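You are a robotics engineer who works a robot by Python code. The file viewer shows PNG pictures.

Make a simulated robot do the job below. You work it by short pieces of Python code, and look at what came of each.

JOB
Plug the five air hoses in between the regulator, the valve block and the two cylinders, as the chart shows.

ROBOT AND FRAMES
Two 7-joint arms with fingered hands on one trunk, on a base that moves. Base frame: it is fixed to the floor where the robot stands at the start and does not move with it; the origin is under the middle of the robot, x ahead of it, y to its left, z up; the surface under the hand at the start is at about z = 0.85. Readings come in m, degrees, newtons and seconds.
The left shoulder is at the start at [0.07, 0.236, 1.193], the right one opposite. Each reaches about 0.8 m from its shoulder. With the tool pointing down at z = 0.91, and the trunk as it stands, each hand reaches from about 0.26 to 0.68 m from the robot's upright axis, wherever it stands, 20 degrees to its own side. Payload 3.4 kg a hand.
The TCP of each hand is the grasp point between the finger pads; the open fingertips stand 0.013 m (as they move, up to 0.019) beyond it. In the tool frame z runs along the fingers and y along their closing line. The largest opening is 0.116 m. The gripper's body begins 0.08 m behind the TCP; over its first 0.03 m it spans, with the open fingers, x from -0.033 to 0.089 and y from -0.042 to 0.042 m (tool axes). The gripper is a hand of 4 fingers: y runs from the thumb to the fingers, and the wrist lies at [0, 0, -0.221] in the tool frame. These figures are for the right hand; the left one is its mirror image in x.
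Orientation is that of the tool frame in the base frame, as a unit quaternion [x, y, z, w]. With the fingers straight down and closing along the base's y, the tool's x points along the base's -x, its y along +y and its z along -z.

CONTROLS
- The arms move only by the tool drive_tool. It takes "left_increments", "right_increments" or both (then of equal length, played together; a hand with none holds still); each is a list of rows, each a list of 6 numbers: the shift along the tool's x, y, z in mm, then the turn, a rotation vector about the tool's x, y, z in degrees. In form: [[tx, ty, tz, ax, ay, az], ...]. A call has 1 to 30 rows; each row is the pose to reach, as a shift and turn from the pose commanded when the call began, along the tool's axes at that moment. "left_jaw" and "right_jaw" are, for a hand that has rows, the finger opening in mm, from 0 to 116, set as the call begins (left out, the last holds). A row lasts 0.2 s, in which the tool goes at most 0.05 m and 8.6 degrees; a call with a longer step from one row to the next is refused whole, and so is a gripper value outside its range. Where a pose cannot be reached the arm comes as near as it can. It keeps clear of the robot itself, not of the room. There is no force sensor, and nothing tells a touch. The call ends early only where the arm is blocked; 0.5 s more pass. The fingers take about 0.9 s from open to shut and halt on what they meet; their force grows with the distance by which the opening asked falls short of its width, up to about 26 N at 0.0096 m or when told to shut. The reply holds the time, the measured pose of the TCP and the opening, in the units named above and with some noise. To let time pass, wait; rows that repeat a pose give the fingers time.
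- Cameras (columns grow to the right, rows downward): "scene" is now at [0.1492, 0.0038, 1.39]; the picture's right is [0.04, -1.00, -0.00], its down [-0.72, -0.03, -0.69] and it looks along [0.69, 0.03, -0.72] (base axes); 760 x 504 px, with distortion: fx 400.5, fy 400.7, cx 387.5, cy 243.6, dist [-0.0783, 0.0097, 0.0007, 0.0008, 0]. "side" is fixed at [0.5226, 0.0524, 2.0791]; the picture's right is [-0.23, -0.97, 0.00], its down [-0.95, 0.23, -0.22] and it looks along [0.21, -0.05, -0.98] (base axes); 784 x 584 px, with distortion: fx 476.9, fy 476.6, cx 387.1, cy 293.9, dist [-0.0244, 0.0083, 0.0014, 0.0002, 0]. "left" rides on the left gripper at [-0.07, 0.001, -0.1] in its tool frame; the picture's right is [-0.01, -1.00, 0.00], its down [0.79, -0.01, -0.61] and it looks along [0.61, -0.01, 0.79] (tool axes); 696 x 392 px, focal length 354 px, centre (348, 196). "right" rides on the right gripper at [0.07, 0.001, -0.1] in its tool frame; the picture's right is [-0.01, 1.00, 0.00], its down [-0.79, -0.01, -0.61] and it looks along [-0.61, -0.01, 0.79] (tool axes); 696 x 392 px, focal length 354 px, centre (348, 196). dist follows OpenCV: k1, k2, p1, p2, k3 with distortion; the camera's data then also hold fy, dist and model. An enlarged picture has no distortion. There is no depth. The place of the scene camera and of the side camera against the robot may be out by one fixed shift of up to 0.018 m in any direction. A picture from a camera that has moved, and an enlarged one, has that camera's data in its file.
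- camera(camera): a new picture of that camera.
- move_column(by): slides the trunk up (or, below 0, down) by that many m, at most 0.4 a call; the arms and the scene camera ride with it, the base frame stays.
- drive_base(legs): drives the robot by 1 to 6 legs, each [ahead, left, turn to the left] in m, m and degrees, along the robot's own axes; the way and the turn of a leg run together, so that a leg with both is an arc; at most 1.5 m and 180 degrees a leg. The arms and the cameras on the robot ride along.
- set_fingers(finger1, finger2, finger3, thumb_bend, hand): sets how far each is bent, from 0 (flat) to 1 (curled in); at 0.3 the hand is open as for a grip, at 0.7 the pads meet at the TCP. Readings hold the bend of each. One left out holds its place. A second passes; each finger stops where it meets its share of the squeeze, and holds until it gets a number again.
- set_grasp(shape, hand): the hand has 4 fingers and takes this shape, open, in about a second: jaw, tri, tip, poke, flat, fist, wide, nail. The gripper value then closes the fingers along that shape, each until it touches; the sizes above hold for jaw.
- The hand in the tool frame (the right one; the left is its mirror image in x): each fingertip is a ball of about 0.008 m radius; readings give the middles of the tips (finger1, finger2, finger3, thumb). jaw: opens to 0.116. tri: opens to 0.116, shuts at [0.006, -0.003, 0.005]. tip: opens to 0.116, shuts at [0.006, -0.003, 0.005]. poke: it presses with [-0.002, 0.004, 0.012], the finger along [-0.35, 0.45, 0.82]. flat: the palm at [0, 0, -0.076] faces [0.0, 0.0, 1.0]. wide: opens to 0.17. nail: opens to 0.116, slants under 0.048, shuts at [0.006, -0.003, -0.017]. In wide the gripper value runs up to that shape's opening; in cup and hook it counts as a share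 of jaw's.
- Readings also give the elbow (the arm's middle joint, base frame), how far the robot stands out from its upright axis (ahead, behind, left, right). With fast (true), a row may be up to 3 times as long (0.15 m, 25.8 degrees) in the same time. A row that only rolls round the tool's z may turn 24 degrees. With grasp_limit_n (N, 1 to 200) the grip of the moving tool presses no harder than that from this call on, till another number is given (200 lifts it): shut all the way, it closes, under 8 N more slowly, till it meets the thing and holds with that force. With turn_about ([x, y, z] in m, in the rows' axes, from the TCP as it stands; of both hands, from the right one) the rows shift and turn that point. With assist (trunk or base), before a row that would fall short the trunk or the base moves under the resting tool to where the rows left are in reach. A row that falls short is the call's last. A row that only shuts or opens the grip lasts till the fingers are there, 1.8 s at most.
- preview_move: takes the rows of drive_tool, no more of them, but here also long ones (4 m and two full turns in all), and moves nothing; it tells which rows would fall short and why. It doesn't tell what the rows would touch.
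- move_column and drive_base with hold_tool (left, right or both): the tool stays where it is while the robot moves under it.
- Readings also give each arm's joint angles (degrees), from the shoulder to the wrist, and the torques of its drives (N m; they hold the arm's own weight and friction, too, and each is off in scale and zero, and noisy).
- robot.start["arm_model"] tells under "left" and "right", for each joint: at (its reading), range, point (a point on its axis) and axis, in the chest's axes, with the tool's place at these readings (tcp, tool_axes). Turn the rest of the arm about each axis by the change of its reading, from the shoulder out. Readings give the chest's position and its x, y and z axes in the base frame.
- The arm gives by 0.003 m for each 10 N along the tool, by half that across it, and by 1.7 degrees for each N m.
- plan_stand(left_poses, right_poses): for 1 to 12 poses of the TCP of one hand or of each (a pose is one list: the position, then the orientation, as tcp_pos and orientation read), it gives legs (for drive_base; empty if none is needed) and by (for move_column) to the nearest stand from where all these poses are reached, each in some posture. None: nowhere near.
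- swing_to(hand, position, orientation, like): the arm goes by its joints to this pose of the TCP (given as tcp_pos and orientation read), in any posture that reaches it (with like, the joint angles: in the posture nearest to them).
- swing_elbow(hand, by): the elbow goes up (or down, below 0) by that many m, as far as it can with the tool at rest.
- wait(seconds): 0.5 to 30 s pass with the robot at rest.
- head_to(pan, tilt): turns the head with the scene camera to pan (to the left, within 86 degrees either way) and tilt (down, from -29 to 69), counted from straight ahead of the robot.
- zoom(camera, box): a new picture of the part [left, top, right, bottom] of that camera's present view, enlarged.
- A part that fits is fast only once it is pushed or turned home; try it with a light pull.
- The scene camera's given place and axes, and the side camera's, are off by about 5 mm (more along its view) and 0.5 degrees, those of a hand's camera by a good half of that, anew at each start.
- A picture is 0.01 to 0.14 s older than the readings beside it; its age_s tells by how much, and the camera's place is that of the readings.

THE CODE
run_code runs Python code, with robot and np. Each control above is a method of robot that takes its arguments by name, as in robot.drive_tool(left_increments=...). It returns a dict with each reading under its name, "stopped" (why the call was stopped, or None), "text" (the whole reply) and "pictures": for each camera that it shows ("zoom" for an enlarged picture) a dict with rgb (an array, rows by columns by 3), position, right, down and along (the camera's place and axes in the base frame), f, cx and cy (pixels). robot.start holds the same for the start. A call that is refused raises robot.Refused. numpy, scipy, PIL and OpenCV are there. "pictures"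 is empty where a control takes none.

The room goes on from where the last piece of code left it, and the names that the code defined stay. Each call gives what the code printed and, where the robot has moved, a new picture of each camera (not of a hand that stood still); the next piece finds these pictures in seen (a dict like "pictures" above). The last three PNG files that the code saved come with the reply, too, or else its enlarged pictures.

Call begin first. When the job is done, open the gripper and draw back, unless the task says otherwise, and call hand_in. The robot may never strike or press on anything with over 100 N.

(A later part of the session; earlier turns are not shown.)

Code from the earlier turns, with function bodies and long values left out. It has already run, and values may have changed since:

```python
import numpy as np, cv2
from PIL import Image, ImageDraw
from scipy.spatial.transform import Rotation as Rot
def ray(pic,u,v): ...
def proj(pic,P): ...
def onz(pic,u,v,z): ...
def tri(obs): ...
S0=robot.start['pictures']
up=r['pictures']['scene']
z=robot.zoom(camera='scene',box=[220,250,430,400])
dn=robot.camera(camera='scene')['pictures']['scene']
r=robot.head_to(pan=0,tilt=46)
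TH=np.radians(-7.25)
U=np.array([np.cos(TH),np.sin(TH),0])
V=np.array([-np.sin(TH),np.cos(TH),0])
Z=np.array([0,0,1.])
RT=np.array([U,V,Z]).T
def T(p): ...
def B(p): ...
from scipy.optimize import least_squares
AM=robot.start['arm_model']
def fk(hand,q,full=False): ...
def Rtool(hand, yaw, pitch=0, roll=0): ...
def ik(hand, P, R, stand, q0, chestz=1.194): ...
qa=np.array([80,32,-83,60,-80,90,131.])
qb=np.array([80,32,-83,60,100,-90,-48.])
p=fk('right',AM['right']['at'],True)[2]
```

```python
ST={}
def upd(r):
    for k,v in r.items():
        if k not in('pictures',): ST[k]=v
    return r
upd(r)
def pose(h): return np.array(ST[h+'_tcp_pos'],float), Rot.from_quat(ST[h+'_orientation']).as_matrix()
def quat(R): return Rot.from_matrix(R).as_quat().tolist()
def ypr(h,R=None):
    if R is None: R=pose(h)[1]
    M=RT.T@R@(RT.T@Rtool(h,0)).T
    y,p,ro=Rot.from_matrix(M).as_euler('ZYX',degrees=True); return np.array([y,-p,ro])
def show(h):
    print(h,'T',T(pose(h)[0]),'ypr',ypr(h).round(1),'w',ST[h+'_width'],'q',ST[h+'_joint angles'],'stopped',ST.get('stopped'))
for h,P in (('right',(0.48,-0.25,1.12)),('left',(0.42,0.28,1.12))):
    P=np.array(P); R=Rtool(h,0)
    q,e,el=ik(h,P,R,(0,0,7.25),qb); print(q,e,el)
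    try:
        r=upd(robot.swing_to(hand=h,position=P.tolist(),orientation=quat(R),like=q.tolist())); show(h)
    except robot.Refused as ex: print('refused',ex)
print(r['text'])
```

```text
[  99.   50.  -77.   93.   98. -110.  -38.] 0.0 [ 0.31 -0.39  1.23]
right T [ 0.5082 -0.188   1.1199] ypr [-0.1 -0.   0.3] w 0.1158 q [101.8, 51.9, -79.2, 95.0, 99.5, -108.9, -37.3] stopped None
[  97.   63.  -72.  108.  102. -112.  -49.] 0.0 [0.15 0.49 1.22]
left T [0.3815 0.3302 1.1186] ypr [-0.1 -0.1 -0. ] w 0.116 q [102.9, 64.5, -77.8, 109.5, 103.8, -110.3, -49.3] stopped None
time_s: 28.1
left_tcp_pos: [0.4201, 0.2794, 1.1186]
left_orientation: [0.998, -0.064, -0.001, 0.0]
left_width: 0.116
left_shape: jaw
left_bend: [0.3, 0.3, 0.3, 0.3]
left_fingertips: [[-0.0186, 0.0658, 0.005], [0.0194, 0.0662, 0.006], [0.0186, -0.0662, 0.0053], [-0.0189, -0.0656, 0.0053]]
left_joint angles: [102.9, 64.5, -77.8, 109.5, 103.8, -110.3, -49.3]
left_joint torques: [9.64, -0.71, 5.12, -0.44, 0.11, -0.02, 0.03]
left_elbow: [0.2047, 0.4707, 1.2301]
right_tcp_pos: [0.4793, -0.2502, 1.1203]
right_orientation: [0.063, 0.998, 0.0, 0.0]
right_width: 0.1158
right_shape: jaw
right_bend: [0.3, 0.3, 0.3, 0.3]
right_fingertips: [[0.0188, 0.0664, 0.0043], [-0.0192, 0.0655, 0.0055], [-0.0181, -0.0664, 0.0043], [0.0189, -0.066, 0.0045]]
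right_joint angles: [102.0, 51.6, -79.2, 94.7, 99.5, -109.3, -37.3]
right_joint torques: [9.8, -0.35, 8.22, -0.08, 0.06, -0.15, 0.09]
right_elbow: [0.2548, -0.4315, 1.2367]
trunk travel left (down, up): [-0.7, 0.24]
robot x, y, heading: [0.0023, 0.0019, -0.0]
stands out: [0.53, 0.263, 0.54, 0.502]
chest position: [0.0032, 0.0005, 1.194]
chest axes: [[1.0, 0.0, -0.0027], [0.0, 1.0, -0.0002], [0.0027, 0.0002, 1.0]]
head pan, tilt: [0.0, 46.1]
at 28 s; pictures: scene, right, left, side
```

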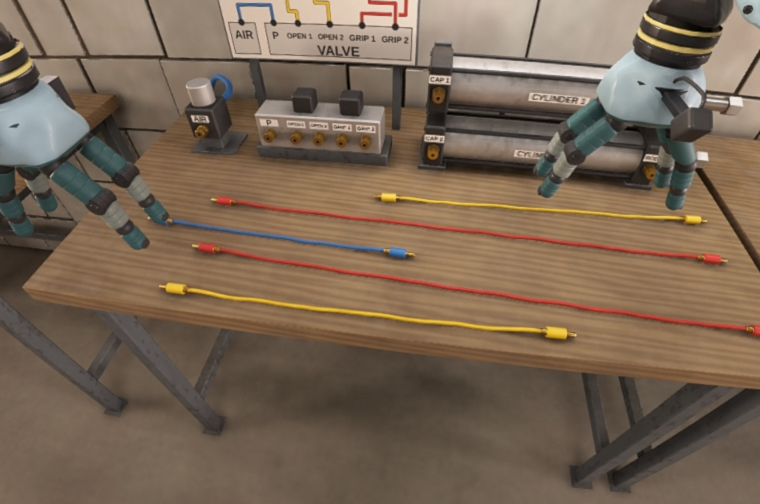

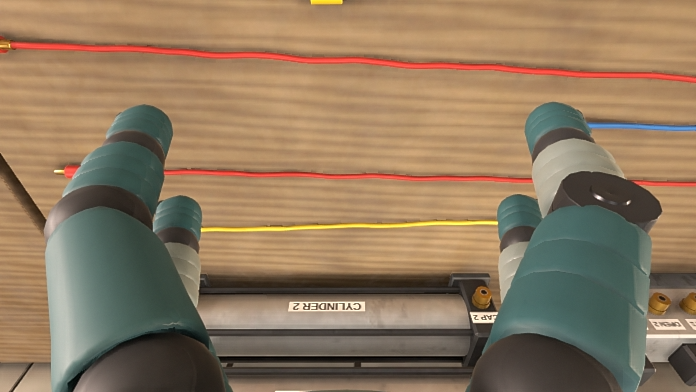

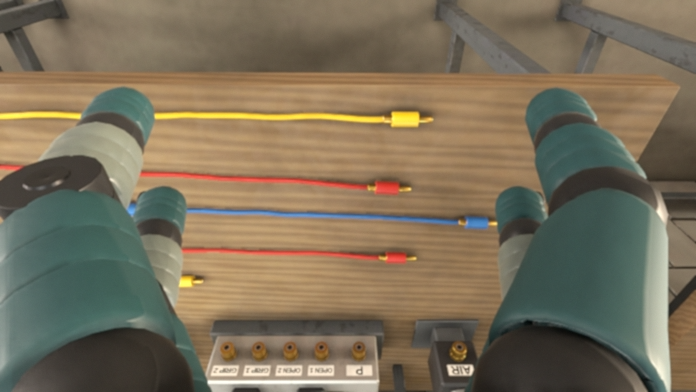

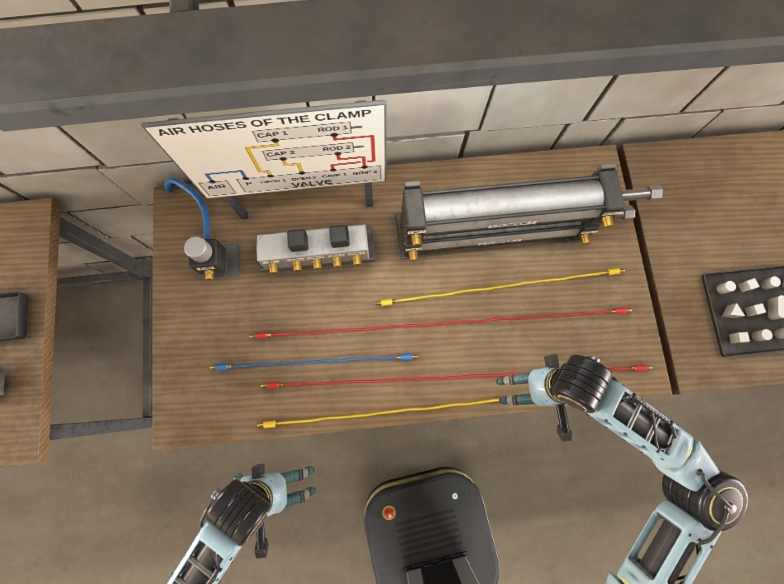

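```python
def stand():
    x,y,hd=ST['robot x, y, heading']; return np.r_[T([x,y,0])[:2],hd+7.25]
def drive_to(u,v,yaw=0,hold=None):
    x,y,hd=ST['robot x, y, heading']; kw={'hold_tool':hold} if hold else {}
    dyaw=yaw-7.25-hd
    if abs(dyaw)>1.0:
        upd(robot.drive_base(legs=[[0,0,dyaw]],**kw)); x,y,hd=ST['robot x, y, heading']
    d=B([u,v,0])-np.array([x,y,0]); d=Rot.from_euler('z',-hd,degrees=True).apply(d)
    r=upd(robot.drive_base(legs=[[float(d[0]),float(d[1]),0]],**kw)); print('stand',stand(),r['stopped']); return r
def rows_to(h,wps,step=0.025,astep=6.0):
    P0,R0=pose(h); rows=[]; Pa,Ra=P0,R0
    for Pb,Rb in wps:
        rv=Rot.from_matrix(Ra.T@Rb).as_rotvec()
        n=max(1,int(np.ceil(max(np.linalg.norm(Pb-Pa)/step,np.degrees(np.linalg.norm(rv))/astep))))
        for i in range(1,n+1):
            s=i/n; P=Pa+(Pb-Pa)*s; R=Ra@Rot.from_rotvec(rv*s).as_matrix()
            rows.append((P,R))
        Pa,Ra=Pb,Rb
    return rows
def move(h,wps,step=0.025,astep=6.0,jaw=None,**kw):
    rows=rows_to(h,wps,step,astep)
    while rows:
        P0,R0=pose(h); part,rows=rows[:30],rows[30:]
        inc=[np.r_[R0.T@(P-P0)*1000,Rot.from_matrix(R0.T@R).as_rotvec(degrees=True)].tolist() for P,R in part]
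        a={h+'_increments':inc}; a.update(kw)
        if jaw is not None: a[h+'_jaw']=jaw
        r=upd(robot.drive_tool(**a))
        err=np.linalg.norm(pose(h)[0]-part[-1][0])
        if r['stopped'] or err>0.006:
            print('!! move problem',r['stopped'],err); print(r['text'][:600]); raise RuntimeError('move')
    return r
def go(h,p,yaw=0,pitch=0,roll=0,**kw): return move(h,[(B(p),Rtool(h,yaw,pitch,roll))],**kw)
def jaw(h,w,n=3,**kw): return upd(robot.drive_tool(**{h+'_increments':[[0]*6]*n,h+'_jaw':w},**kw))
def cam(c):
    r=robot.camera(camera=c); p=r['pictures'][c]; p['name']=c
    if c in('left','right'): p['tcp']=pose(c)
    return p
def zoom(c,box):
    r=robot.zoom(camera=c,box=[int(round(b)) for b in box]); p=r['pictures']['zoom']; p['name']=c
    if c in('left','right'): p['tcp']=pose(c)
    return p
def save(name,*ims,rot=False):
    ims=[i['rgb'] if isinstance(i,dict) else np.array(i) for i in ims]
    H=max(i.shape[0] for i in ims); out=np.zeros((H,sum(i.shape[1] for i in ims),3),np.uint8); x=0
    for i in ims: out[:i.shape[0],x:x+i.shape[1]]=i; x+=i.shape[1]
    Image.fromarray(out).save(name)
drive_to(0.21,0.3); show('right'); show('left')
print(robot.camera(camera='right').keys())
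```

```text
stand [0.2098 0.2975 0.05  ] None
right T [0.6901 0.0479 1.1204] ypr [-7.2  0.1  0.1] w 0.1158 q [102.0, 51.7, -79.1, 94.8, 99.6, -109.3, -37.2] stopped None
left T [0.6284 0.5781 1.1199] ypr [-7.1 -0.   0.1] w 0.116 q [103.0, 64.6, -77.8, 109.6, 103.9, -110.4, -49.2] stopped None
dict_keys(['stopped', 'text', 'taken', 'pictures'])
at 32 s; pictures: scene, right, left, side
```

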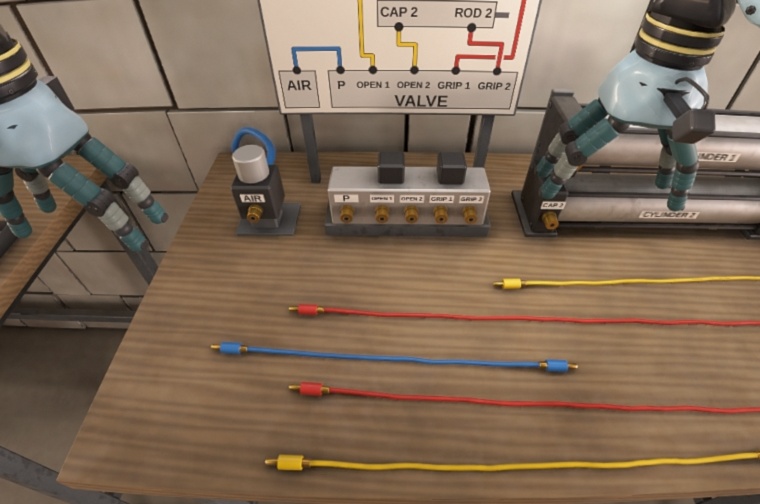

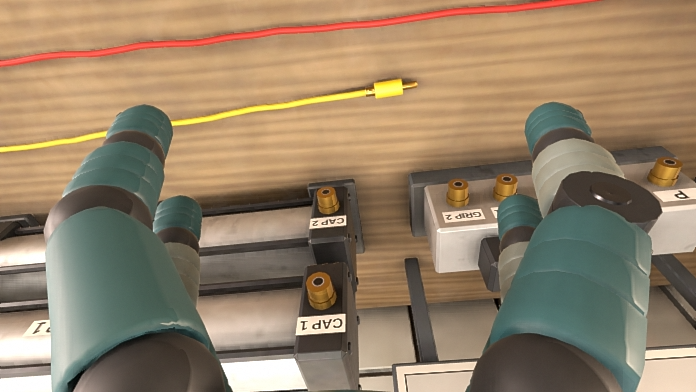

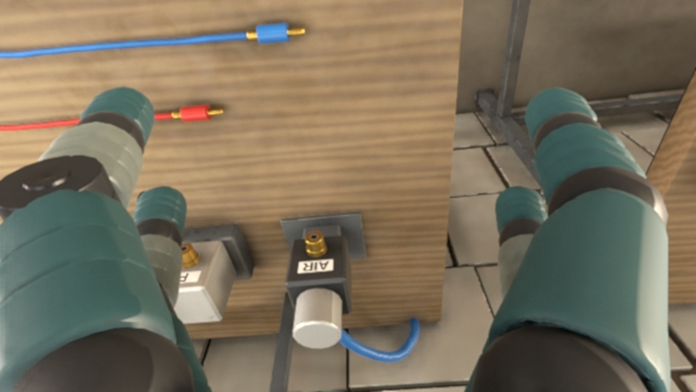

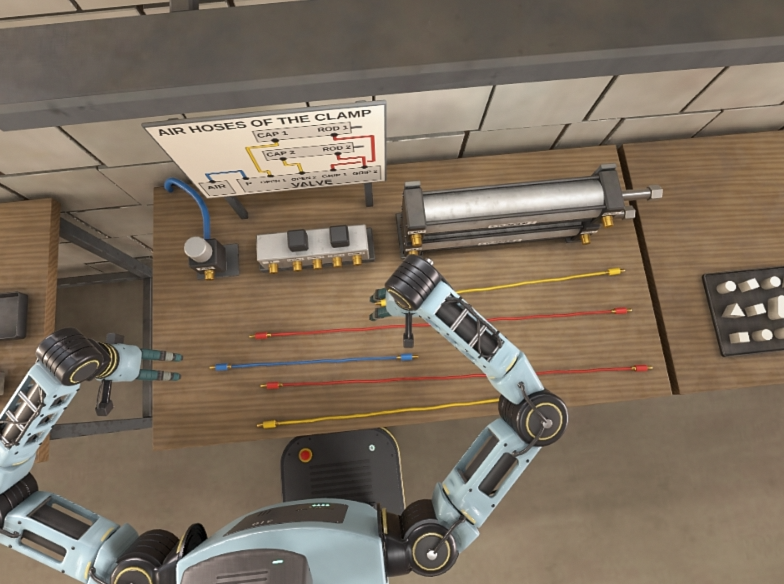

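```python
PORT={'AIR':(0.848,0.523,0.94),'P':(0.8476,0.364,0.939),'OPEN1':(0.847,0.304,0.939),'OPEN2':(0.846,0.255,0.939),'GRIP1':(0.847,0.205,0.939),'GRIP2':(0.846,0.156,0.939),'CAP1':(0.845,0.0145,1.05),'CAP2':(0.845,0.0145,0.927),'ROD1':(0.845,-0.429,1.048),'ROD2':(0.845,-0.429,0.924)}
PORT={k:np.array(v) for k,v in PORT.items()}
SZ={'scene':(760,504),'side':(784,584),'left':(696,392),'right':(696,392)}
def zoom_at(c,P,k=6,base=None):
    base=base or cam(c); u,v=proj(base,P); W,H=SZ[c]; w,h=W/k,H/k
    x0=np.clip(u-w/2,0,W-w); y0=np.clip(v-h/2,0,H-h)
    return zoom(c,[x0,y0,x0+w,y0+h])
go('right',(0.70,0.2,1.05))
go('right',(0.74,0.23,0.98))
b=cam('right')
z=zoom_at('right',B(PORT['OPEN2']),6,b); print(proj(z,B(PORT['OPEN2'])), z['f'],z['rgb'].shape)
z2=zoom_at('right',B(PORT['OPEN2']),3,b)
show('right')
P,R=b['tcp']; print(R.T@(b['position']-P),R.T@b['right'],R.T@b['down'],R.T@b['along'])
```

```text
[350.4949 196.4898] 2125.2 (392, 696, 3)
right T [0.74   0.2296 0.9802] ypr [ 0.3 -0.3 -0.4] w 0.1158 q [89.4, 20.9, -87.7, 77.5, 89.0, -92.2, -33.5] stopped None
[ 0.0687  0.0016 -0.099 ] [-0.0087  1.     -0.0024] [-0.7948 -0.0083 -0.6069] [-0.607  -0.0034  0.7947]
at 36 s; pictures: scene, right, side, 046_zoom.png, 047_zoom.png
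```

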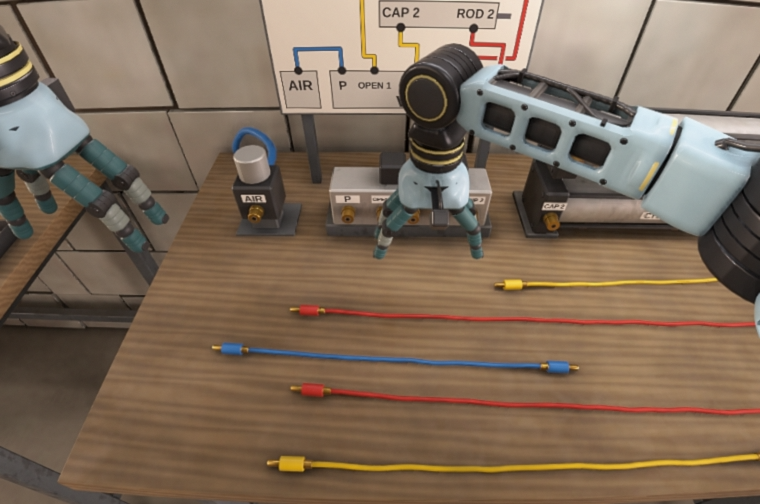

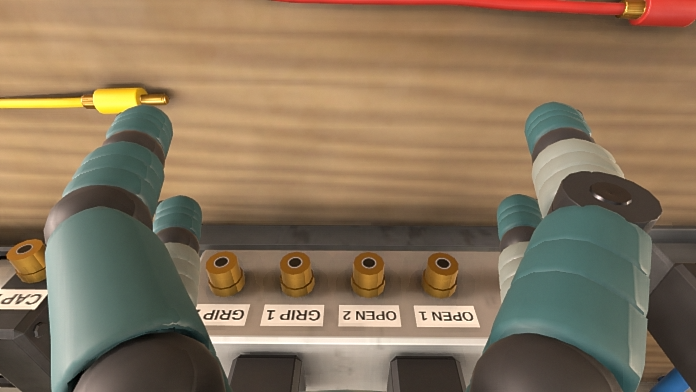

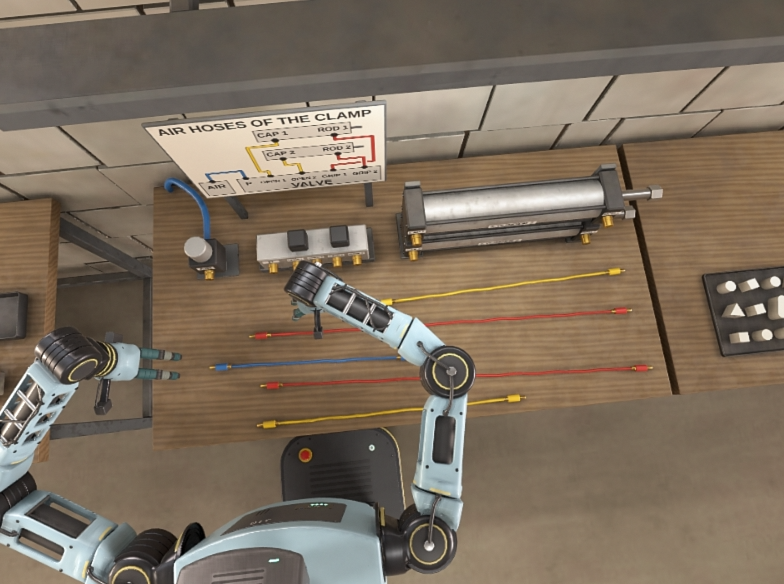

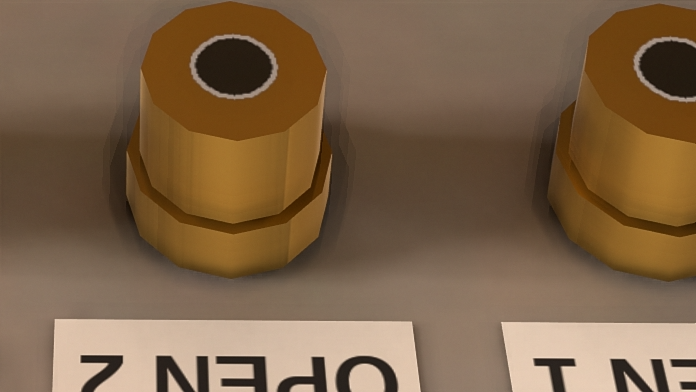

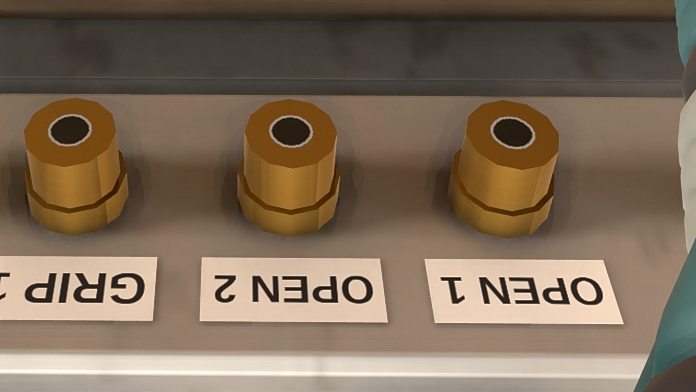

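```python
def holes(pic,minA=12):
    im=pic['rgb'].astype(float); g=cv2.GaussianBlur(im,(0,0),0.7)
    R_,G_,B_=g[...,0],g[...,1],g[...,2]
    orange=(R_>1.35*G_-5)&(R_>2.6*B_)&(R_>60)&(G_>0.42*R_)
    n,lab,st,cen=cv2.connectedComponentsWithStats((~orange).astype(np.uint8),connectivity=4)
    out=[]
    H,W=orange.shape
    for i in range(1,n):
        x,y,w,h,a=st[i]
        if a<minA or a>40000 or x==0 or y==0 or x+w==W or y+h==H: continue
        m=(lab==i).astype(np.uint8)
        c=max(cv2.findContours(m,cv2.RETR_EXTERNAL,cv2.CHAIN_APPROX_NONE)[0],key=len)
        if len(c)<8: continue
        (cx,cy),(e1,e2),an=cv2.fitEllipse(c)
        fill=a/(np.pi*(e1+1)*(e2+1)/4)
        if not(0.9<fill<1.1) or min(e1,e2)/max(e1,e2)<0.3: continue
        v=g[int(round(cy)),int(round(cx))] if 0<=cy<H-1 and 0<=cx<W-1 else [255]*3
        if max(v)>90: continue
        out.append((float(cen[i][0]),float(cen[i][1]),float(max(e1,e2)+1),float(min(e1,e2)+1)))
    return out
print(holes(z),holes(z2),holes(b))
for k in PORT: PORT[k]=PORT[k]+np.array([0.003,-0.013,-0.015])
for k in ['OPEN1','OPEN2','GRIP1']: print(proj(z2,B(PORT[k])))
```

```text
[(233.35337370242215, 66.27681660899654, 89.22914123535156, 66.23479461669922)] [(69.41457286432161, 129.74874371859298, 45.64592742919922, 33.54020690917969), (290.59411764705885, 131.0857142857143, 45.22908020019531, 33.75028610229492), (512.3781998348472, 132.37819983484724, 47.258914947509766, 32.84716606140137)] [(23.7593984962406, 248.74436090225564, 19.1039981842041, 9.07433032989502), (220.91447368421052, 261.55263157894734, 17.159521102905273, 11.535696983337402), (294.5345911949685, 262.02515723270443, 16.144564628601074, 12.792105674743652), (368.45283018867923, 262.4842767295597, 16.45347499847412, 12.509620666503906), (442.60493827160496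, 262.8888888888889, 16.753207206726074, 12.568819046020508)]
[507.2315 153.0786]
[282.6305 149.9169]
[ 53.7678 152.925 ]
at 36 s; pictures: none, as the robot has not moved
```

```python
OBS=[]
def inview(pic,P,c,m=15):
    u,v=proj(pic,P); W,H=SZ[c]; return m<u<W-m and m<v<H-m and (P-pic['position'])@pic['along']>0.02
def observe(c,names,k=4,tol=0.014):
    b=cam(c); got=[]
    for nm in names:
        P=B(PORT[nm])
        if not inview(b,P,c): continue
        z=zoom_at(c,P,k,b); hs=holes(z)
        if not hs: continue
        pr=proj(z,P); dist=(P-z['position'])@z['along']
        h=min(hs,key=lambda h:np.hypot(h[0]-pr[0],h[1]-pr[1]))
        e=np.hypot(h[0]-pr[0],h[1]-pr[1])*dist/z['f']
        dia=h[2]*dist/z['f']
        if e<tol and 0.008<dia<0.014:
            zz={kk:vv for kk,vv in z.items() if kk!='rgb'}
            OBS.append(dict(c=c,nm=nm,pic=zz,uv=h[:2],view=observe.n)); got.append((nm,round(e*1000,1),round(dia*1000,1)))
    observe.n+=1
    print(c,got)
observe.n=0
NM=['AIR','P','OPEN1','OPEN2','GRIP1','GRIP2','CAP1','CAP2']
observe('right',NM)
for p,y,pi,ro in [((0.77,0.24,0.95),0,0,0),((0.76,0.16,0.97),30,0,0),((0.76,0.29,0.97),-30,0,0),((0.72,0.22,0.95),0,25,0),((0.66,0.2,1.0),0,20,0),((0.73,0.22,1.06),0,-10,0),((0.74,0.2,0.98),0,0,20),((0.74,0.22,0.98),0,0,-20),((0.74,0.08,1.0),0,10,0),((0.76,0.01,0.95),0,10,0),((0.74,0.0,1.08),0,0,0),((0.74,0.07,1.05),-30,10,0)]:
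    go('right',p,y,pi,ro); robot.wait(seconds=0.5); upd(robot.wait(seconds=0.5)); observe('right',NM)
observe('scene',NM,6,0.025); observe('left',NM,6,0.02)
```

```text
right [('OPEN1', np.float64(4.6), np.float64(10.2)), ('OPEN2', np.float64(4.5), np.float64(9.8)), ('GRIP1', np.float64(6.1), np.float64(9.9)), ('GRIP2', np.float64(6.4), np.float64(10.4))]
right [('OPEN1', np.float64(5.2), np.float64(10.1)), ('OPEN2', np.float64(5.0), np.float64(9.7)), ('GRIP1', np.float64(6.5), np.float64(10.0))]
right [('OPEN1', np.float64(7.0), np.float64(10.5)), ('OPEN2', np.float64(6.5), np.float64(10.0)), ('GRIP1', np.float64(6.8), np.float64(9.7)), ('GRIP2', np.float64(6.3), np.float64(9.9))]
right [('OPEN1', np.float64(5.2), np.float64(9.8)), ('OPEN2', np.float64(5.4), np.float64(9.7)), ('GRIP1', np.float64(6.9), np.float64(10.1)), ('GRIP2', np.float64(7.3), np.float64(10.6))]
right [('OPEN1', np.float64(7.1), np.float64(10.4)), ('OPEN2', np.float64(6.9), np.float64(10.0)), ('GRIP1', np.float64(7.7), np.float64(10.0)), ('GRIP2', np.float64(7.6), np.float64(10.3))]
right [('OPEN1', np.float64(5.8), np.float64(10.4)), ('OPEN2', np.float64(5.5), np.float64(10.1)), ('GRIP1', np.float64(6.5), np.float64(10.1)), ('GRIP2', np.float64(6.3), np.float64(10.2))]
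right [('OPEN1', np.float64(3.8), np.float64(10.2)), ('OPEN2', np.float64(3.3), np.float64(9.9)), ('GRIP1', np.float64(4.7), np.float64(9.9)), ('GRIP2', np.float64(4.4), np.float64(10.2))]
right [('AIR', np.float64(8.0), np.float64(12.4)), ('OPEN1', np.float64(5.5), np.float64(10.2)), ('OPEN2', np.float64(5.1), np.float64(9.8)), ('GRIP1', np.float64(5.9), np.float64(9.8)), ('GRIP2', np.float64(5.7), np.float64(10.4))]
right [('OPEN2', np.float64(5.0), np.float64(10.1)), ('GRIP1', np.float64(6.2), np.float64(9.9)), ('GRIP2', np.float64(6.1), np.float64(10.0))]
right [('GRIP2', np.float64(4.7), np.float64(10.1)), ('CAP2', np.float64(3.4), np.float64(10.1))]
right []
right [('GRIP2', np.float64(5.3), np.float64(10.8)), ('CAP1', np.float64(3.8), np.float64(9.8)), ('CAP2', np.float64(3.2), np.float64(9.9))]
right [('GRIP1', np.float64(3.9), np.float64(12.2)), ('GRIP2', np.float64(3.3), np.float64(11.1)), ('CAP1', np.float64(3.2), np.float64(10.1)), ('CAP2', np.float64(2.8), np.float64(9.8))]
scene [('AIR', np.float64(20.4), np.float64(10.9)), ('P', np.float64(19.3), np.float64(10.5)), ('OPEN1', np.float64(19.0), np.float64(10.4)), ('OPEN2', np.float64(18.3), np.float64(10.4)), ('GRIP1', np.float64(17.4), np.float64(10.6)), ('GRIP2', np.float64(16.7), np.float64(10.6)), ('CAP2', np.float64(15.3), np.float64(11.0))]
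left [('AIR', np.float64(10.3), np.float64(10.5))]
at 69 s; pictures: scene, right, side, 180_zoom.png, 181_zoom.png, 182_zoom.png
```

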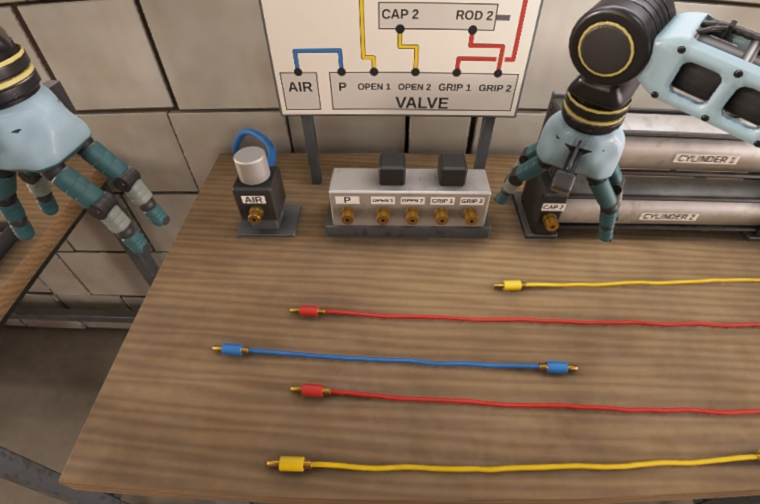

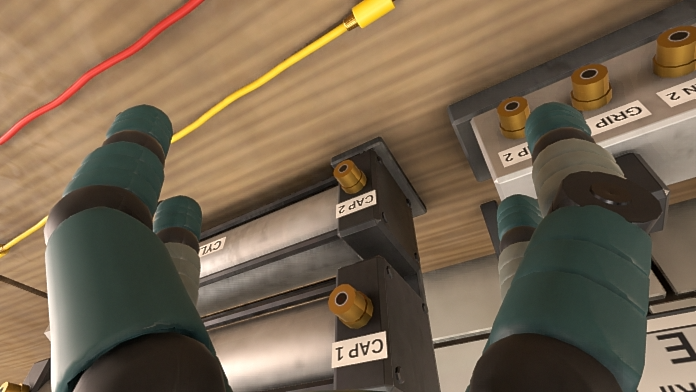

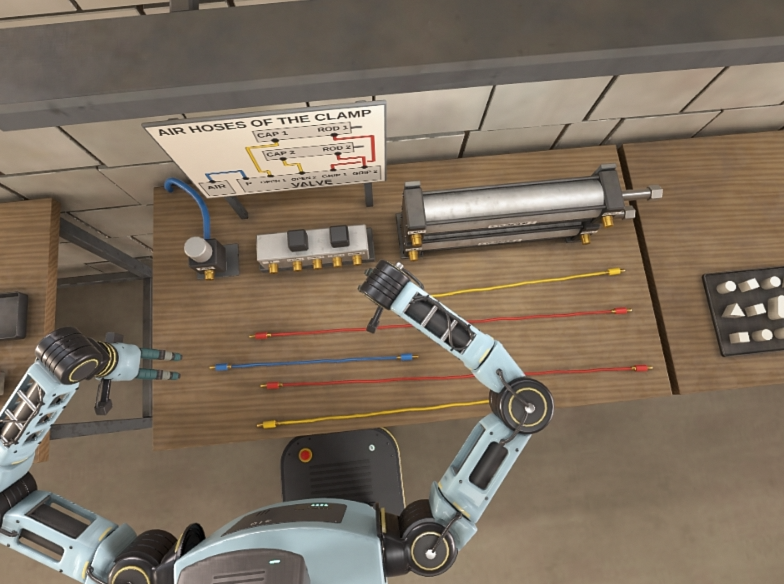

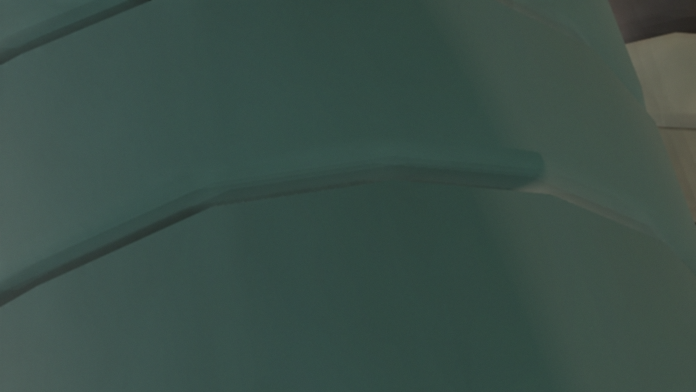

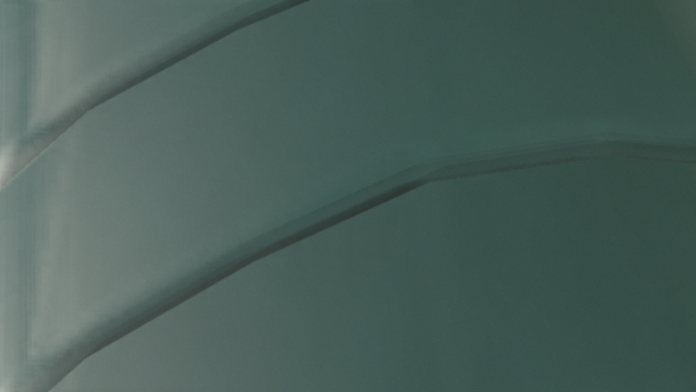

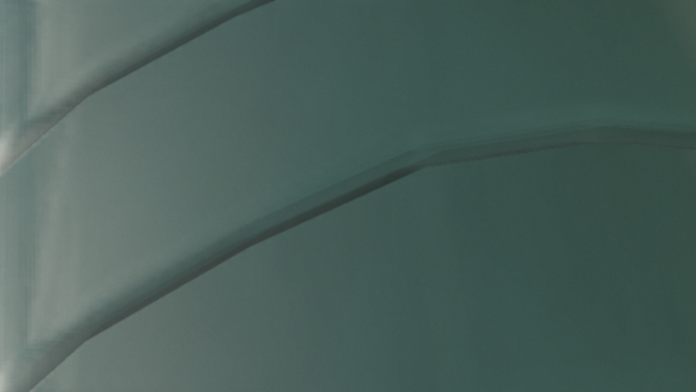

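```python
last=-1
for o in OBS:
    if o['c']=='right' and o['view']!=last:
        last=o['view']; p=o['pic']; P,R=p['tcp']; C=np.array([p['right'],p['down'],p['along']]).T
        print(last,R.T@(p['position']-P)*1000,Rot.from_matrix(R.T@C).as_rotvec(degrees=True))
CAL={'right':np.zeros(6),'left':np.zeros(6),'scene':np.zeros(6),'side':np.zeros(6)}
def corr(pic,x=None):
    if x is None: x=CAL[pic['name']]
    p=dict(pic); C=np.array([p['right'],p['down'],p['along']]).T
    p['position']=p['position']+C@x[:3]/1000
    C=C@Rot.from_rotvec(x[3:],degrees=True).as_matrix()
    p['right'],p['down'],p['along']=C.T
    return p
def bundle(cams,fitcal,verbose=True):
    obs=[o for o in OBS if o['c'] in cams]
    names=sorted(set(o['nm'] for o in obs))
    def res(x):
        cal={c:(x[6*fitcal.index(c):6*fitcal.index(c)+6] if c in fitcal else CAL[c]) for c in cams}
        pts=x[6*len(fitcal):].reshape(-1,3); r=[]
        for o in obs:
            p=corr(o['pic'],cal[o['c']]); P=B(pts[names.index(o['nm'])]/1000)
            r+=list((proj(p,P)-o['uv'])*((P-p['position'])@p['along'])/p['f']*1000/0.3)
        for c in fitcal: r+=list(cal[c]/np.array([3,3,3,.4,.4,.4] if c!='scene' else [12,12,12,.6,.6,.6]))
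        r+=list((pts-np.array([PORT[n] for n in names])*1000).ravel()/30)
        return np.array(r)
    x0=np.r_[np.concatenate([CAL[c] for c in fitcal]) if fitcal else [],np.array([PORT[n] for n in names]).ravel()*1000]
    s=least_squares(res,x0,loss='soft_l1')
    sd=np.sqrt(np.diag(np.linalg.inv(s.jac.T@s.jac)))
    r=s.fun[:2*len(obs)].reshape(-1,2)*0.3
    print('rms',np.sqrt((r**2).mean()))
    for i,c in enumerate(fitcal): print(c,s.x[6*i:6*i+6].round(2),sd[6*i:6*i+6].round(2))
    pts=s.x[6*len(fitcal):].reshape(-1,3); sp=sd[6*len(fitcal):].reshape(-1,3)
    for n,p,e in zip(names,pts,sp): print(n,p.round(1),e.round(1))
    if verbose:
        for vw in sorted(set(o['view'] for o in obs)): print(vw,[tuple(rr.round(1).tolist()) for o,rr in zip(obs,r) if o['view']==vw])
    return {c:s.x[6*i:6*i+6] for i,c in enumerate(fitcal)},{n:p/1000 for n,p in zip(names,pts)}
cal,pts=bundle(['right'],['right'])
```

```text
0 [ 68.735    1.5826 -99.0271] [-29.2664 -29.3165  87.0233]
1 [  69.4181    1.0283 -100.1575] [-29.2076 -29.4469  86.951 ]
2 [ 71.1228   1.0243 -98.7603] [-29.1734 -29.4313  87.1254]
3 [ 68.9652   0.5671 -99.8027] [-29.1014 -29.3483  87.0358]
4 [  70.1185    0.6495 -100.3502] [-29.003  -29.3407  87.0273]
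5 [  68.8704    1.3957 -100.437 ] [-29.2604 -29.3544  87.0008]
6 [  69.3984    0.6387 -100.5675] [-28.9842 -29.3225  86.9844]
7 [ 68.424   -0.0448 -99.4582] [-29.3416 -29.4273  86.8275]
8 [  70.8832   -1.0519 -100.9286] [-29.1272 -29.3866  86.8897]
9 [  69.5602    0.1869 -100.3105] [-29.0484 -29.4725  87.0671]
11 [  70.6062    0.9017 -100.0704] [-29.0164 -29.3268  86.9065]
12 [  69.0429    1.1256 -101.3395] [-29.0594 -29.3923  87.0399]
rms 0.5862010671171209
right [-0.2   0.8  -1.36  0.03 -0.22 -0.07] [0.77 0.91 0.52 0.14 0.17 0.07]
AIR [850.3 507.3 918.3] [13.  24.8 11.4]
CAP1 [ 849.3   -0.5 1031.3] [0.9 0.5 0.9]
CAP2 [849.   -0.6 906.8] [0.9 0.5 1.2]
GRIP1 [850.4 192.3 917.3] [0.4 0.3 0.7]
GRIP2 [850.5 142.  916.8] [0.4 0.4 0.6]
OPEN1 [851.  292.2 917.1] [0.5 0.5 0.8]
OPEN2 [850.7 242.2 917.2] [0.4 0.4 0.7]
0 [(-0.8, -0.8), (-0.9, -0.7), (-1.0, -0.7), (-1.2, -0.8)]
1 [(-0.4, -0.3), (-0.4, -0.2), (-0.3, -0.2)]
2 [(0.2, 1.1), (0.1, 1.2), (0.1, 1.2), (-0.3, 1.0)]
3 [(0.4, -0.2), (0.3, -0.0), (0.2, 0.0), (0.1, -0.0)]
4 [(-0.2, 0.3), (-0.1, 0.4), (-0.0, 0.5), (-0.1, 0.2)]
5 [(-1.5, -1.0), (-1.4, -0.9), (-1.3, -0.8), (-1.4, -1.0)]
6 [(0.6, 0.2), (0.4, 0.1), (0.4, 0.0), (0.2, -0.0)]
7 [(0.0, 0.0), (0.8, 0.1), (0.7, 0.2), (0.6, 0.3), (0.2, 0.3)]
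8 [(0.1, -0.1), (0.4, -0.0), (0.4, -0.1)]
9 [(0.4, -0.8), (0.0, -0.6)]
11 [(0.5, 0.8), (0.1, 0.6), (0.2, 0.6)]
12 [(-0.1, -0.0), (-0.4, 0.0), (-0.2, -0.4), (-0.3, 0.1)]
at 69 s; pictures: none, as the robot has not moved
```

```python
CAL['right']=cal['right']
for k in pts:
    if k!='AIR': PORT[k]=pts[k]
PORT['P']=np.array([0.8513,0.3522,0.917]); PORT['AIR']=np.array([0.852,0.509,0.917])
PORT['ROD1']=np.array([0.847,-0.444,1.031]); PORT['ROD2']=np.array([0.847,-0.444,0.907])
go('right',(0.74,0.06,1.0),0,0)
Pp=B((0.758,0.078,0.859))
PV=[]
for p,y in [((0.72,0.078,0.92),0),((0.758,0.07,0.93),90)]:
    if y==90: jaw('right',50)
    go('right',p,y); upd(robot.wait(seconds=0.5))
    PV.append(zoom_at('right',Pp,3))
show('right')
```

```text
right T [0.7584 0.0705 0.929 ] ypr [90.1  0.1  0.1] w 0.0497 q [86.8, 42.0, -93.6, 81.0, 88.6, -83.8, -140.9] stopped None
at 79 s; pictures: scene, right, side, 188_zoom.png, 193_zoom.png
```

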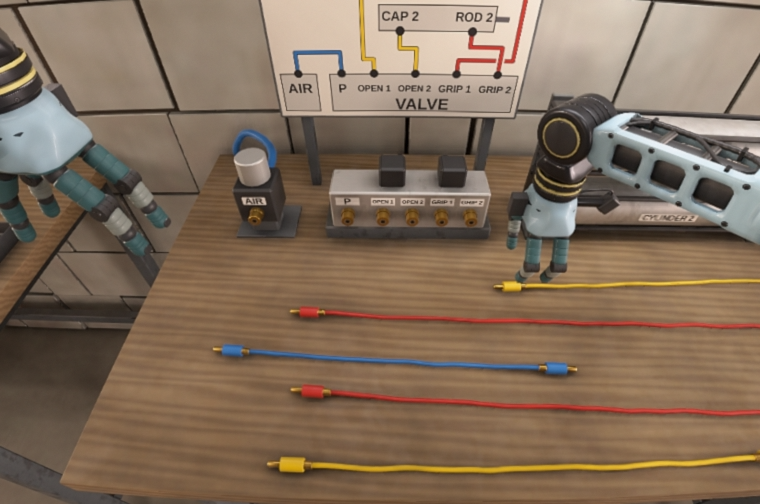

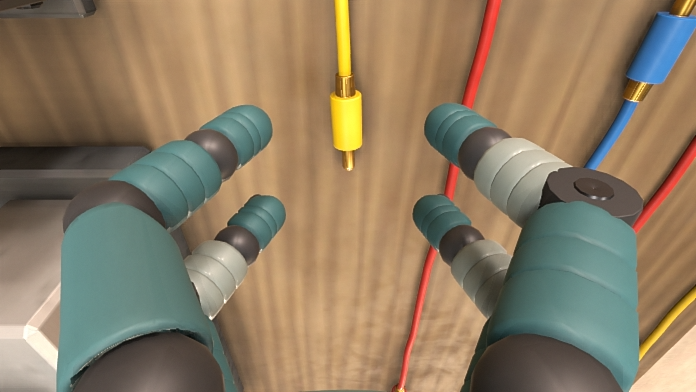

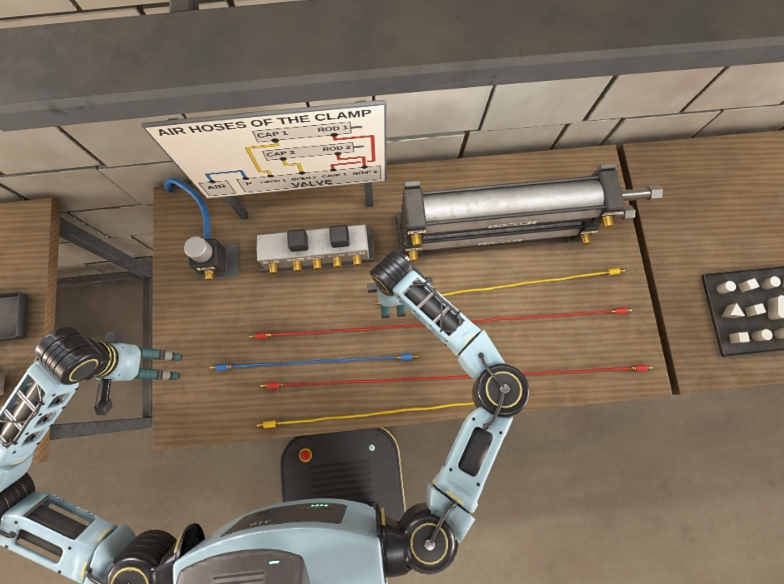

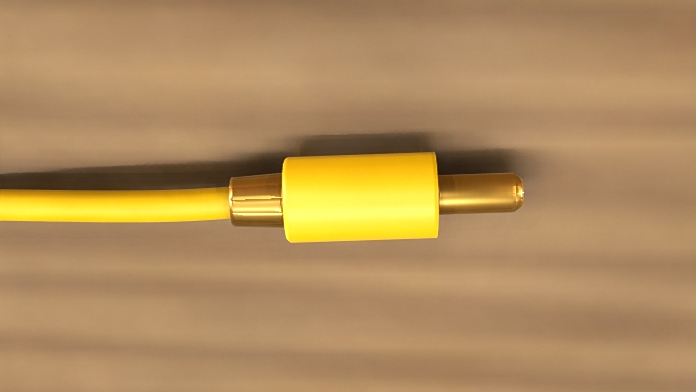

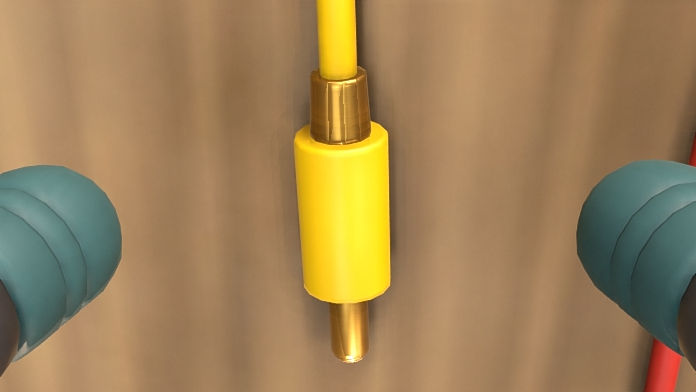

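```python
def colmask(pic,col):
    hsv=cv2.cvtColor(cv2.GaussianBlur(pic['rgb'],(0,0),0.8),cv2.COLOR_RGB2HSV).astype(float)
    h,s,v=hsv[...,0]*2,hsv[...,1]/255,hsv[...,2]/255
    if col=='y': return (h>42)&(h<65)&(s>0.55)&(v>0.45)
    if col=='r': return ((h<12)|(h>340))&(s>0.5)&(v>0.3)
    if col=='b': return (h>198)&(h<230)&(s>0.42)&(v>0.3)
def circ(c,a,r,n=48):
    e1=np.cross(a,Z); e1/=np.linalg.norm(e1); e2=np.cross(a,e1); t=np.linspace(0,2*np.pi,n,endpoint=False)
    return c+r*(np.outer(np.cos(t),e1)+np.outer(np.sin(t),e2))
def axis(yaw,pit): # pit>0: tip up
    y,p=np.radians([yaw,pit]); return B([np.cos(y)*np.cos(p),np.sin(y)*np.cos(p),np.sin(p)])
def hull(pic,F,a,r,L):
    pts=proj(pic,np.vstack([circ(F,a,r),circ(F-a*L,a,r)]))
    from scipy.spatial import ConvexHull
    return pts[ConvexHull(pts).vertices]
def sdist(poly,q):
    a=poly; b=np.roll(poly,-1,0); e=b-a; n=np.c_[e[:,1],-e[:,0]]/np.linalg.norm(e,axis=1)[:,None]
    return ((q[:,None,:]-a[None])*n[None]).sum(2).max(1)
p1,p2=corr(PV[0]),corr(PV[1])
print('tip',T(tri([(p1,524,192),(p2,350,358)])[0]),tri([(p1,524,192),(p2,350,358)])[1])
print('ferrule rear',T(tri([(p1,231,202),(p2,338,76)])[0]))
E1=np.array([(290,156),(350,154),(430,152),(292,243),(350,241),(430,238),(439,180),(439,215),(282,180),(283,215)],float)
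E2=np.array([(294,150),(298,210),(303,280),(388,150),(390,210),(390,280),(320,299),(347,303),(375,298),(300,128),(380,125)],float)
def res(x):
    F=B(x[:3]/1000); a=axis(x[3],x[4]); r,L=x[5]/1000,x[6]/1000
    return np.r_[sdist(hull(p1,F,a,r,L),E1),sdist(hull(p2,F,a,r,L),E2)]
s=least_squares(res,[758,92,859,90,0,8.5,30]); print(s.x,s.fun.round(1))
F=B(s.x[:3]/1000); d=(F-p1['position'])@p1['along']; k=d/p1['f']*1000
print('mm/px',k,'pin len',(524-438)*k,'pin d',39*k,'ferrule',53*k,53*k,48*k,'hose',32*k)
```

```text
tip [0.7584 0.1104 0.8596] [1.0, 1.0]
ferrule rear [0.7598 0.0565 0.86  ]
[758.7081  94.6972 859.267   93.634    3.3524   7.9397  28.1862] [ 2.5  2.6  2.1 -0.3 -1.1 -2.2 -3.2 -4.   3.3  2.9 -1.   1.1  3.3  0.7 -0.4 -3.3  2.7  3.3  3.2 -6.3 -6. ]
mm/px 0.1847209029942055 pin len 15.885997657501672 pin d 7.204115216774014 ferrule 9.790207858692892 9.790207858692892 8.866603343721863 hose 5.911068895814576
at 79 s; pictures: none, as the robot has not moved
```

```python
from scipy.spatial import ConvexHull
DIM=dict(r=0.008,L=0.028,c=0.0006,pl=0.016,pr=0.0035)
def rev_hull(pic,F,a,prof):
    pts=proj(pic,np.vstack([circ(F+a*s,a,r) for s,r in prof]))
    return pts[ConvexHull(pts).vertices]
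def prof_sleeve(D): return [(0,D['r']-D['c']),(-D['c'],D['r']),(-D['L']+D['c'],D['r']),(-D['L'],D['r']-D['c'])]
def prof_pin(D): return [(0,D['pr']),(D['pl']-0.0015,D['pr']),(D['pl']-0.0005,D['pr']-0.0006),(D['pl'],D['pr']-0.0017)]
def prof_fer(D): return [(-D['L'],0.005),(-D['L']-0.01,0.0045)]
def tealmask(pic):
    hsv=cv2.cvtColor(cv2.GaussianBlur(pic['rgb'],(0,0),0.8),cv2.COLOR_RGB2HSV).astype(float)
    h,s=hsv[...,0]*2,hsv[...,1]/255
    return (h>110)&(h<197)&(s>0.12)
def sleeve_edges(pic,col,F,a,tol):
    m=colmask(pic,col).astype(np.uint8)
    m=cv2.morphologyEx(m,cv2.MORPH_CLOSE,np.ones((3,3),np.uint8))
    cs=cv2.findContours(m,cv2.RETR_EXTERNAL,cv2.CHAIN_APPROX_NONE)[0]
    q=np.vstack([c[:,0,:] for c in cs if len(c)>40]).astype(float)
    H,W=m.shape; k=pic['f']/((F-pic['position'])@pic['along'])
    keep=(q[:,0]>1)&(q[:,0]<W-2)&(q[:,1]>1)&(q[:,1]<H-2)
    t=cv2.dilate(cv2.morphologyEx(tealmask(pic).astype(np.uint8),cv2.MORPH_OPEN,np.ones((5,5),np.uint8)),np.ones((15,15),np.uint8))
    keep&=t[q[:,1].astype(int),q[:,0].astype(int)]==0
    keep&=np.abs(sdist(rev_hull(pic,F,a,prof_sleeve(DIM)),q))<tol*k
    keep&=sdist(rev_hull(pic,F,a,[(-DIM['L'],0.0052),(-DIM['L']-0.03,0.0052)]),q)>0.0004*k
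    if col=='y': keep&=sdist(rev_hull(pic,F,a,[(0,0.004),(0.016,0.004)]),q)>0
    return q[keep][::2]
def overlay(pic,F,a,q=None,extra=[]):
    im=pic['rgb'].copy()
    for pr in (prof_sleeve(DIM),prof_pin(DIM),prof_fer(DIM)):
        cv2.polylines(im,[(rev_hull(pic,F,a,pr)*16).astype(np.int32)],True,(0,255,255),1,cv2.LINE_AA,4)
    if q is not None:
        for u,v in q.astype(int): im[v,u]=(255,0,255)
    for e in extra: cv2.polylines(im,[(proj(pic,e)*16).astype(np.int32)],True,(0,255,0),1,cv2.LINE_AA,4)
    return im
def fitplug(pics,col,x0,free=(0,1,2,3,4),dims=False,tols=(0.004,0.002,0.001,0.0006),prior=None):
    x=np.array(x0,float)
    D=dict(DIM)
    for tol in tols:
        F=B(x[:3]/1000); a=axis(x[3],x[4])
        Q=[sleeve_edges(p,col,F,a,tol) for p in pics]
        def unpack(y):
            xx=x.copy(); xx[list(free)]=y[:len(free)]; D=dict(DIM)
            if dims: D['r'],D['L']=y[-2]/1000,y[-1]/1000
            return xx,D
        def res(y):
            xx,D=unpack(y); F=B(xx[:3]/1000); a=axis(xx[3],xx[4])
            r=[sdist(rev_hull(p,F,a,prof_sleeve(D)),q)+0.5 for p,q in zip(pics,Q) if len(q)]
            if prior is not None: r.append(prior(xx))
            return np.concatenate(r)
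        y0=np.r_[x[list(free)],[D['r']*1000,D['L']*1000] if dims else []]
        s=least_squares(res,y0,loss='soft_l1',diff_step=1e-5); x,D=unpack(s.x)
    F=B(x[:3]/1000); a=axis(x[3],x[4])
    print('fit',x.round(2),'rms',np.sqrt((s.fun**2).mean()).round(2),[len(q) for q in Q],(D['r'],D['L']) if dims else '')
    return x,[overlay(p,F,a,q) for p,q in zip(pics,Q)]
x1,o1=fitplug([p1],'y',[758.7,94.7,859,92,0],free=(0,1,3),dims=True)
x2,o2=fitplug([p2],'y',[758.7,94.7,859,92,0],free=(0,1,3),dims=True)
x3,o3=fitplug([p1],'y',[758.7,94.7,859,92,0])
x4,o4=fitplug([p2],'y',[758.7,94.7,859,92,0])
save('ov.png',o3[0],o4[0])
```

```text
fit [759.    93.47 859.    91.69   0.  ] rms 0.73 [38] (np.float64(0.007475153493779584), np.float64(0.028152164533558077))
fit [759.23  95.61 859.    91.54   0.  ] rms 0.4 [180] (np.float64(0.007756584936260659), np.float64(0.028312286722754456))
fit [769.94  94.63 843.2   89.7   -2.94] rms 0.98 [164] 
fit [759.24  97.65 855.51  91.61   3.8 ] rms 0.75 [182]
at 79 s; pictures: ov.png
```

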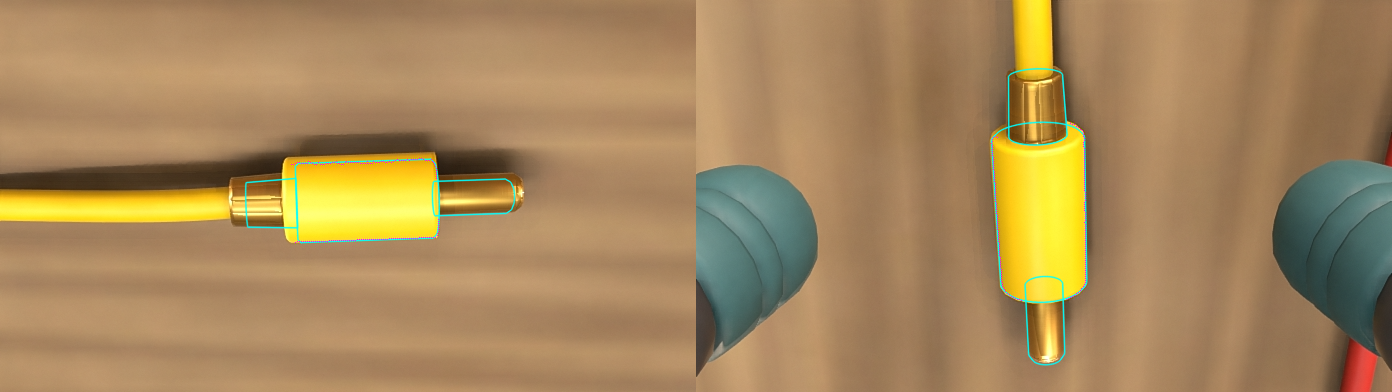

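```python
def colmask(pic,col):
    hsv=cv2.cvtColor(cv2.GaussianBlur(pic['rgb'],(0,0),0.7),cv2.COLOR_RGB2HSV_FULL).astype(float)
    h,s,v=hsv[...,0]*360/256,hsv[...,1]/255,hsv[...,2]/255
    if col=='y': return (h>41.5)&(h<66)&(((s>0.55)&(v>0.55))|((s>0.25)&(v>0.88)))
    if col=='r': return ((h<13)|(h>340))&(s>0.42)&(v>0.3)
    if col=='b': return (h>198)&(h<230)&(s>0.35)&(v>0.3)
print(p1['rgb'][150:162,350],p1['rgb'][236:246,350],p1['rgb'][200,278:292])
x1,o1=fitplug([p1],'y',[758.7,94.7,859,92,0],free=(0,1,3),dims=True)
x2,o2=fitplug([p2],'y',[758.7,94.7,859,92,0],free=(0,1,3),dims=True)
save('ov.png',o1[0],o2[0]); save('m.png',np.dstack([colmask(p1,'y')*255]*3).astype(np.uint8),np.dstack([colmask(p2,'y')*255]*3).astype(np.uint8))
```

```text
[[ 83  63  42]
 [ 83  64  42]
 [ 82  63  39]
 [ 83  60  31]
 [ 94  63  13]
 [177 134  53]
 [193 140  31]
 [211 151  23]
 [224 162  20]
 [229 165  14]
 [231 167  11]
 [236 171  11]] [[253 223  30]
 [255 223  34]
 [255 220  42]
 [254 214  61]
 [242 199  88]
 [180 139  70]
 [176 137  93]
 [176 139 101]
 [174 137 100]
 [172 136  99]] [[223 173  75]
 [230 179  86]
 [171 119  29]
 [170 123  20]
 [247 213  90]
 [255 251 120]
 [255 255 128]
 [255 254 110]
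 [252 249  91]
 [255 250  87]
 [254 249  87]
 [254 250  88]
 [255 251  89]
 [255 251  90]]
fit [758.76  93.49 859.    91.6    0.  ] rms 0.37 [175] (np.float64(0.007665620743524016), np.float64(0.028071679237838387))
fit [759.26  95.65 859.    91.57   0.  ] rms 0.43 [184] (np.float64(0.00784064270769905), np.float64(0.028338709405976978))
at 79 s; pictures: ov.png, m.png
```

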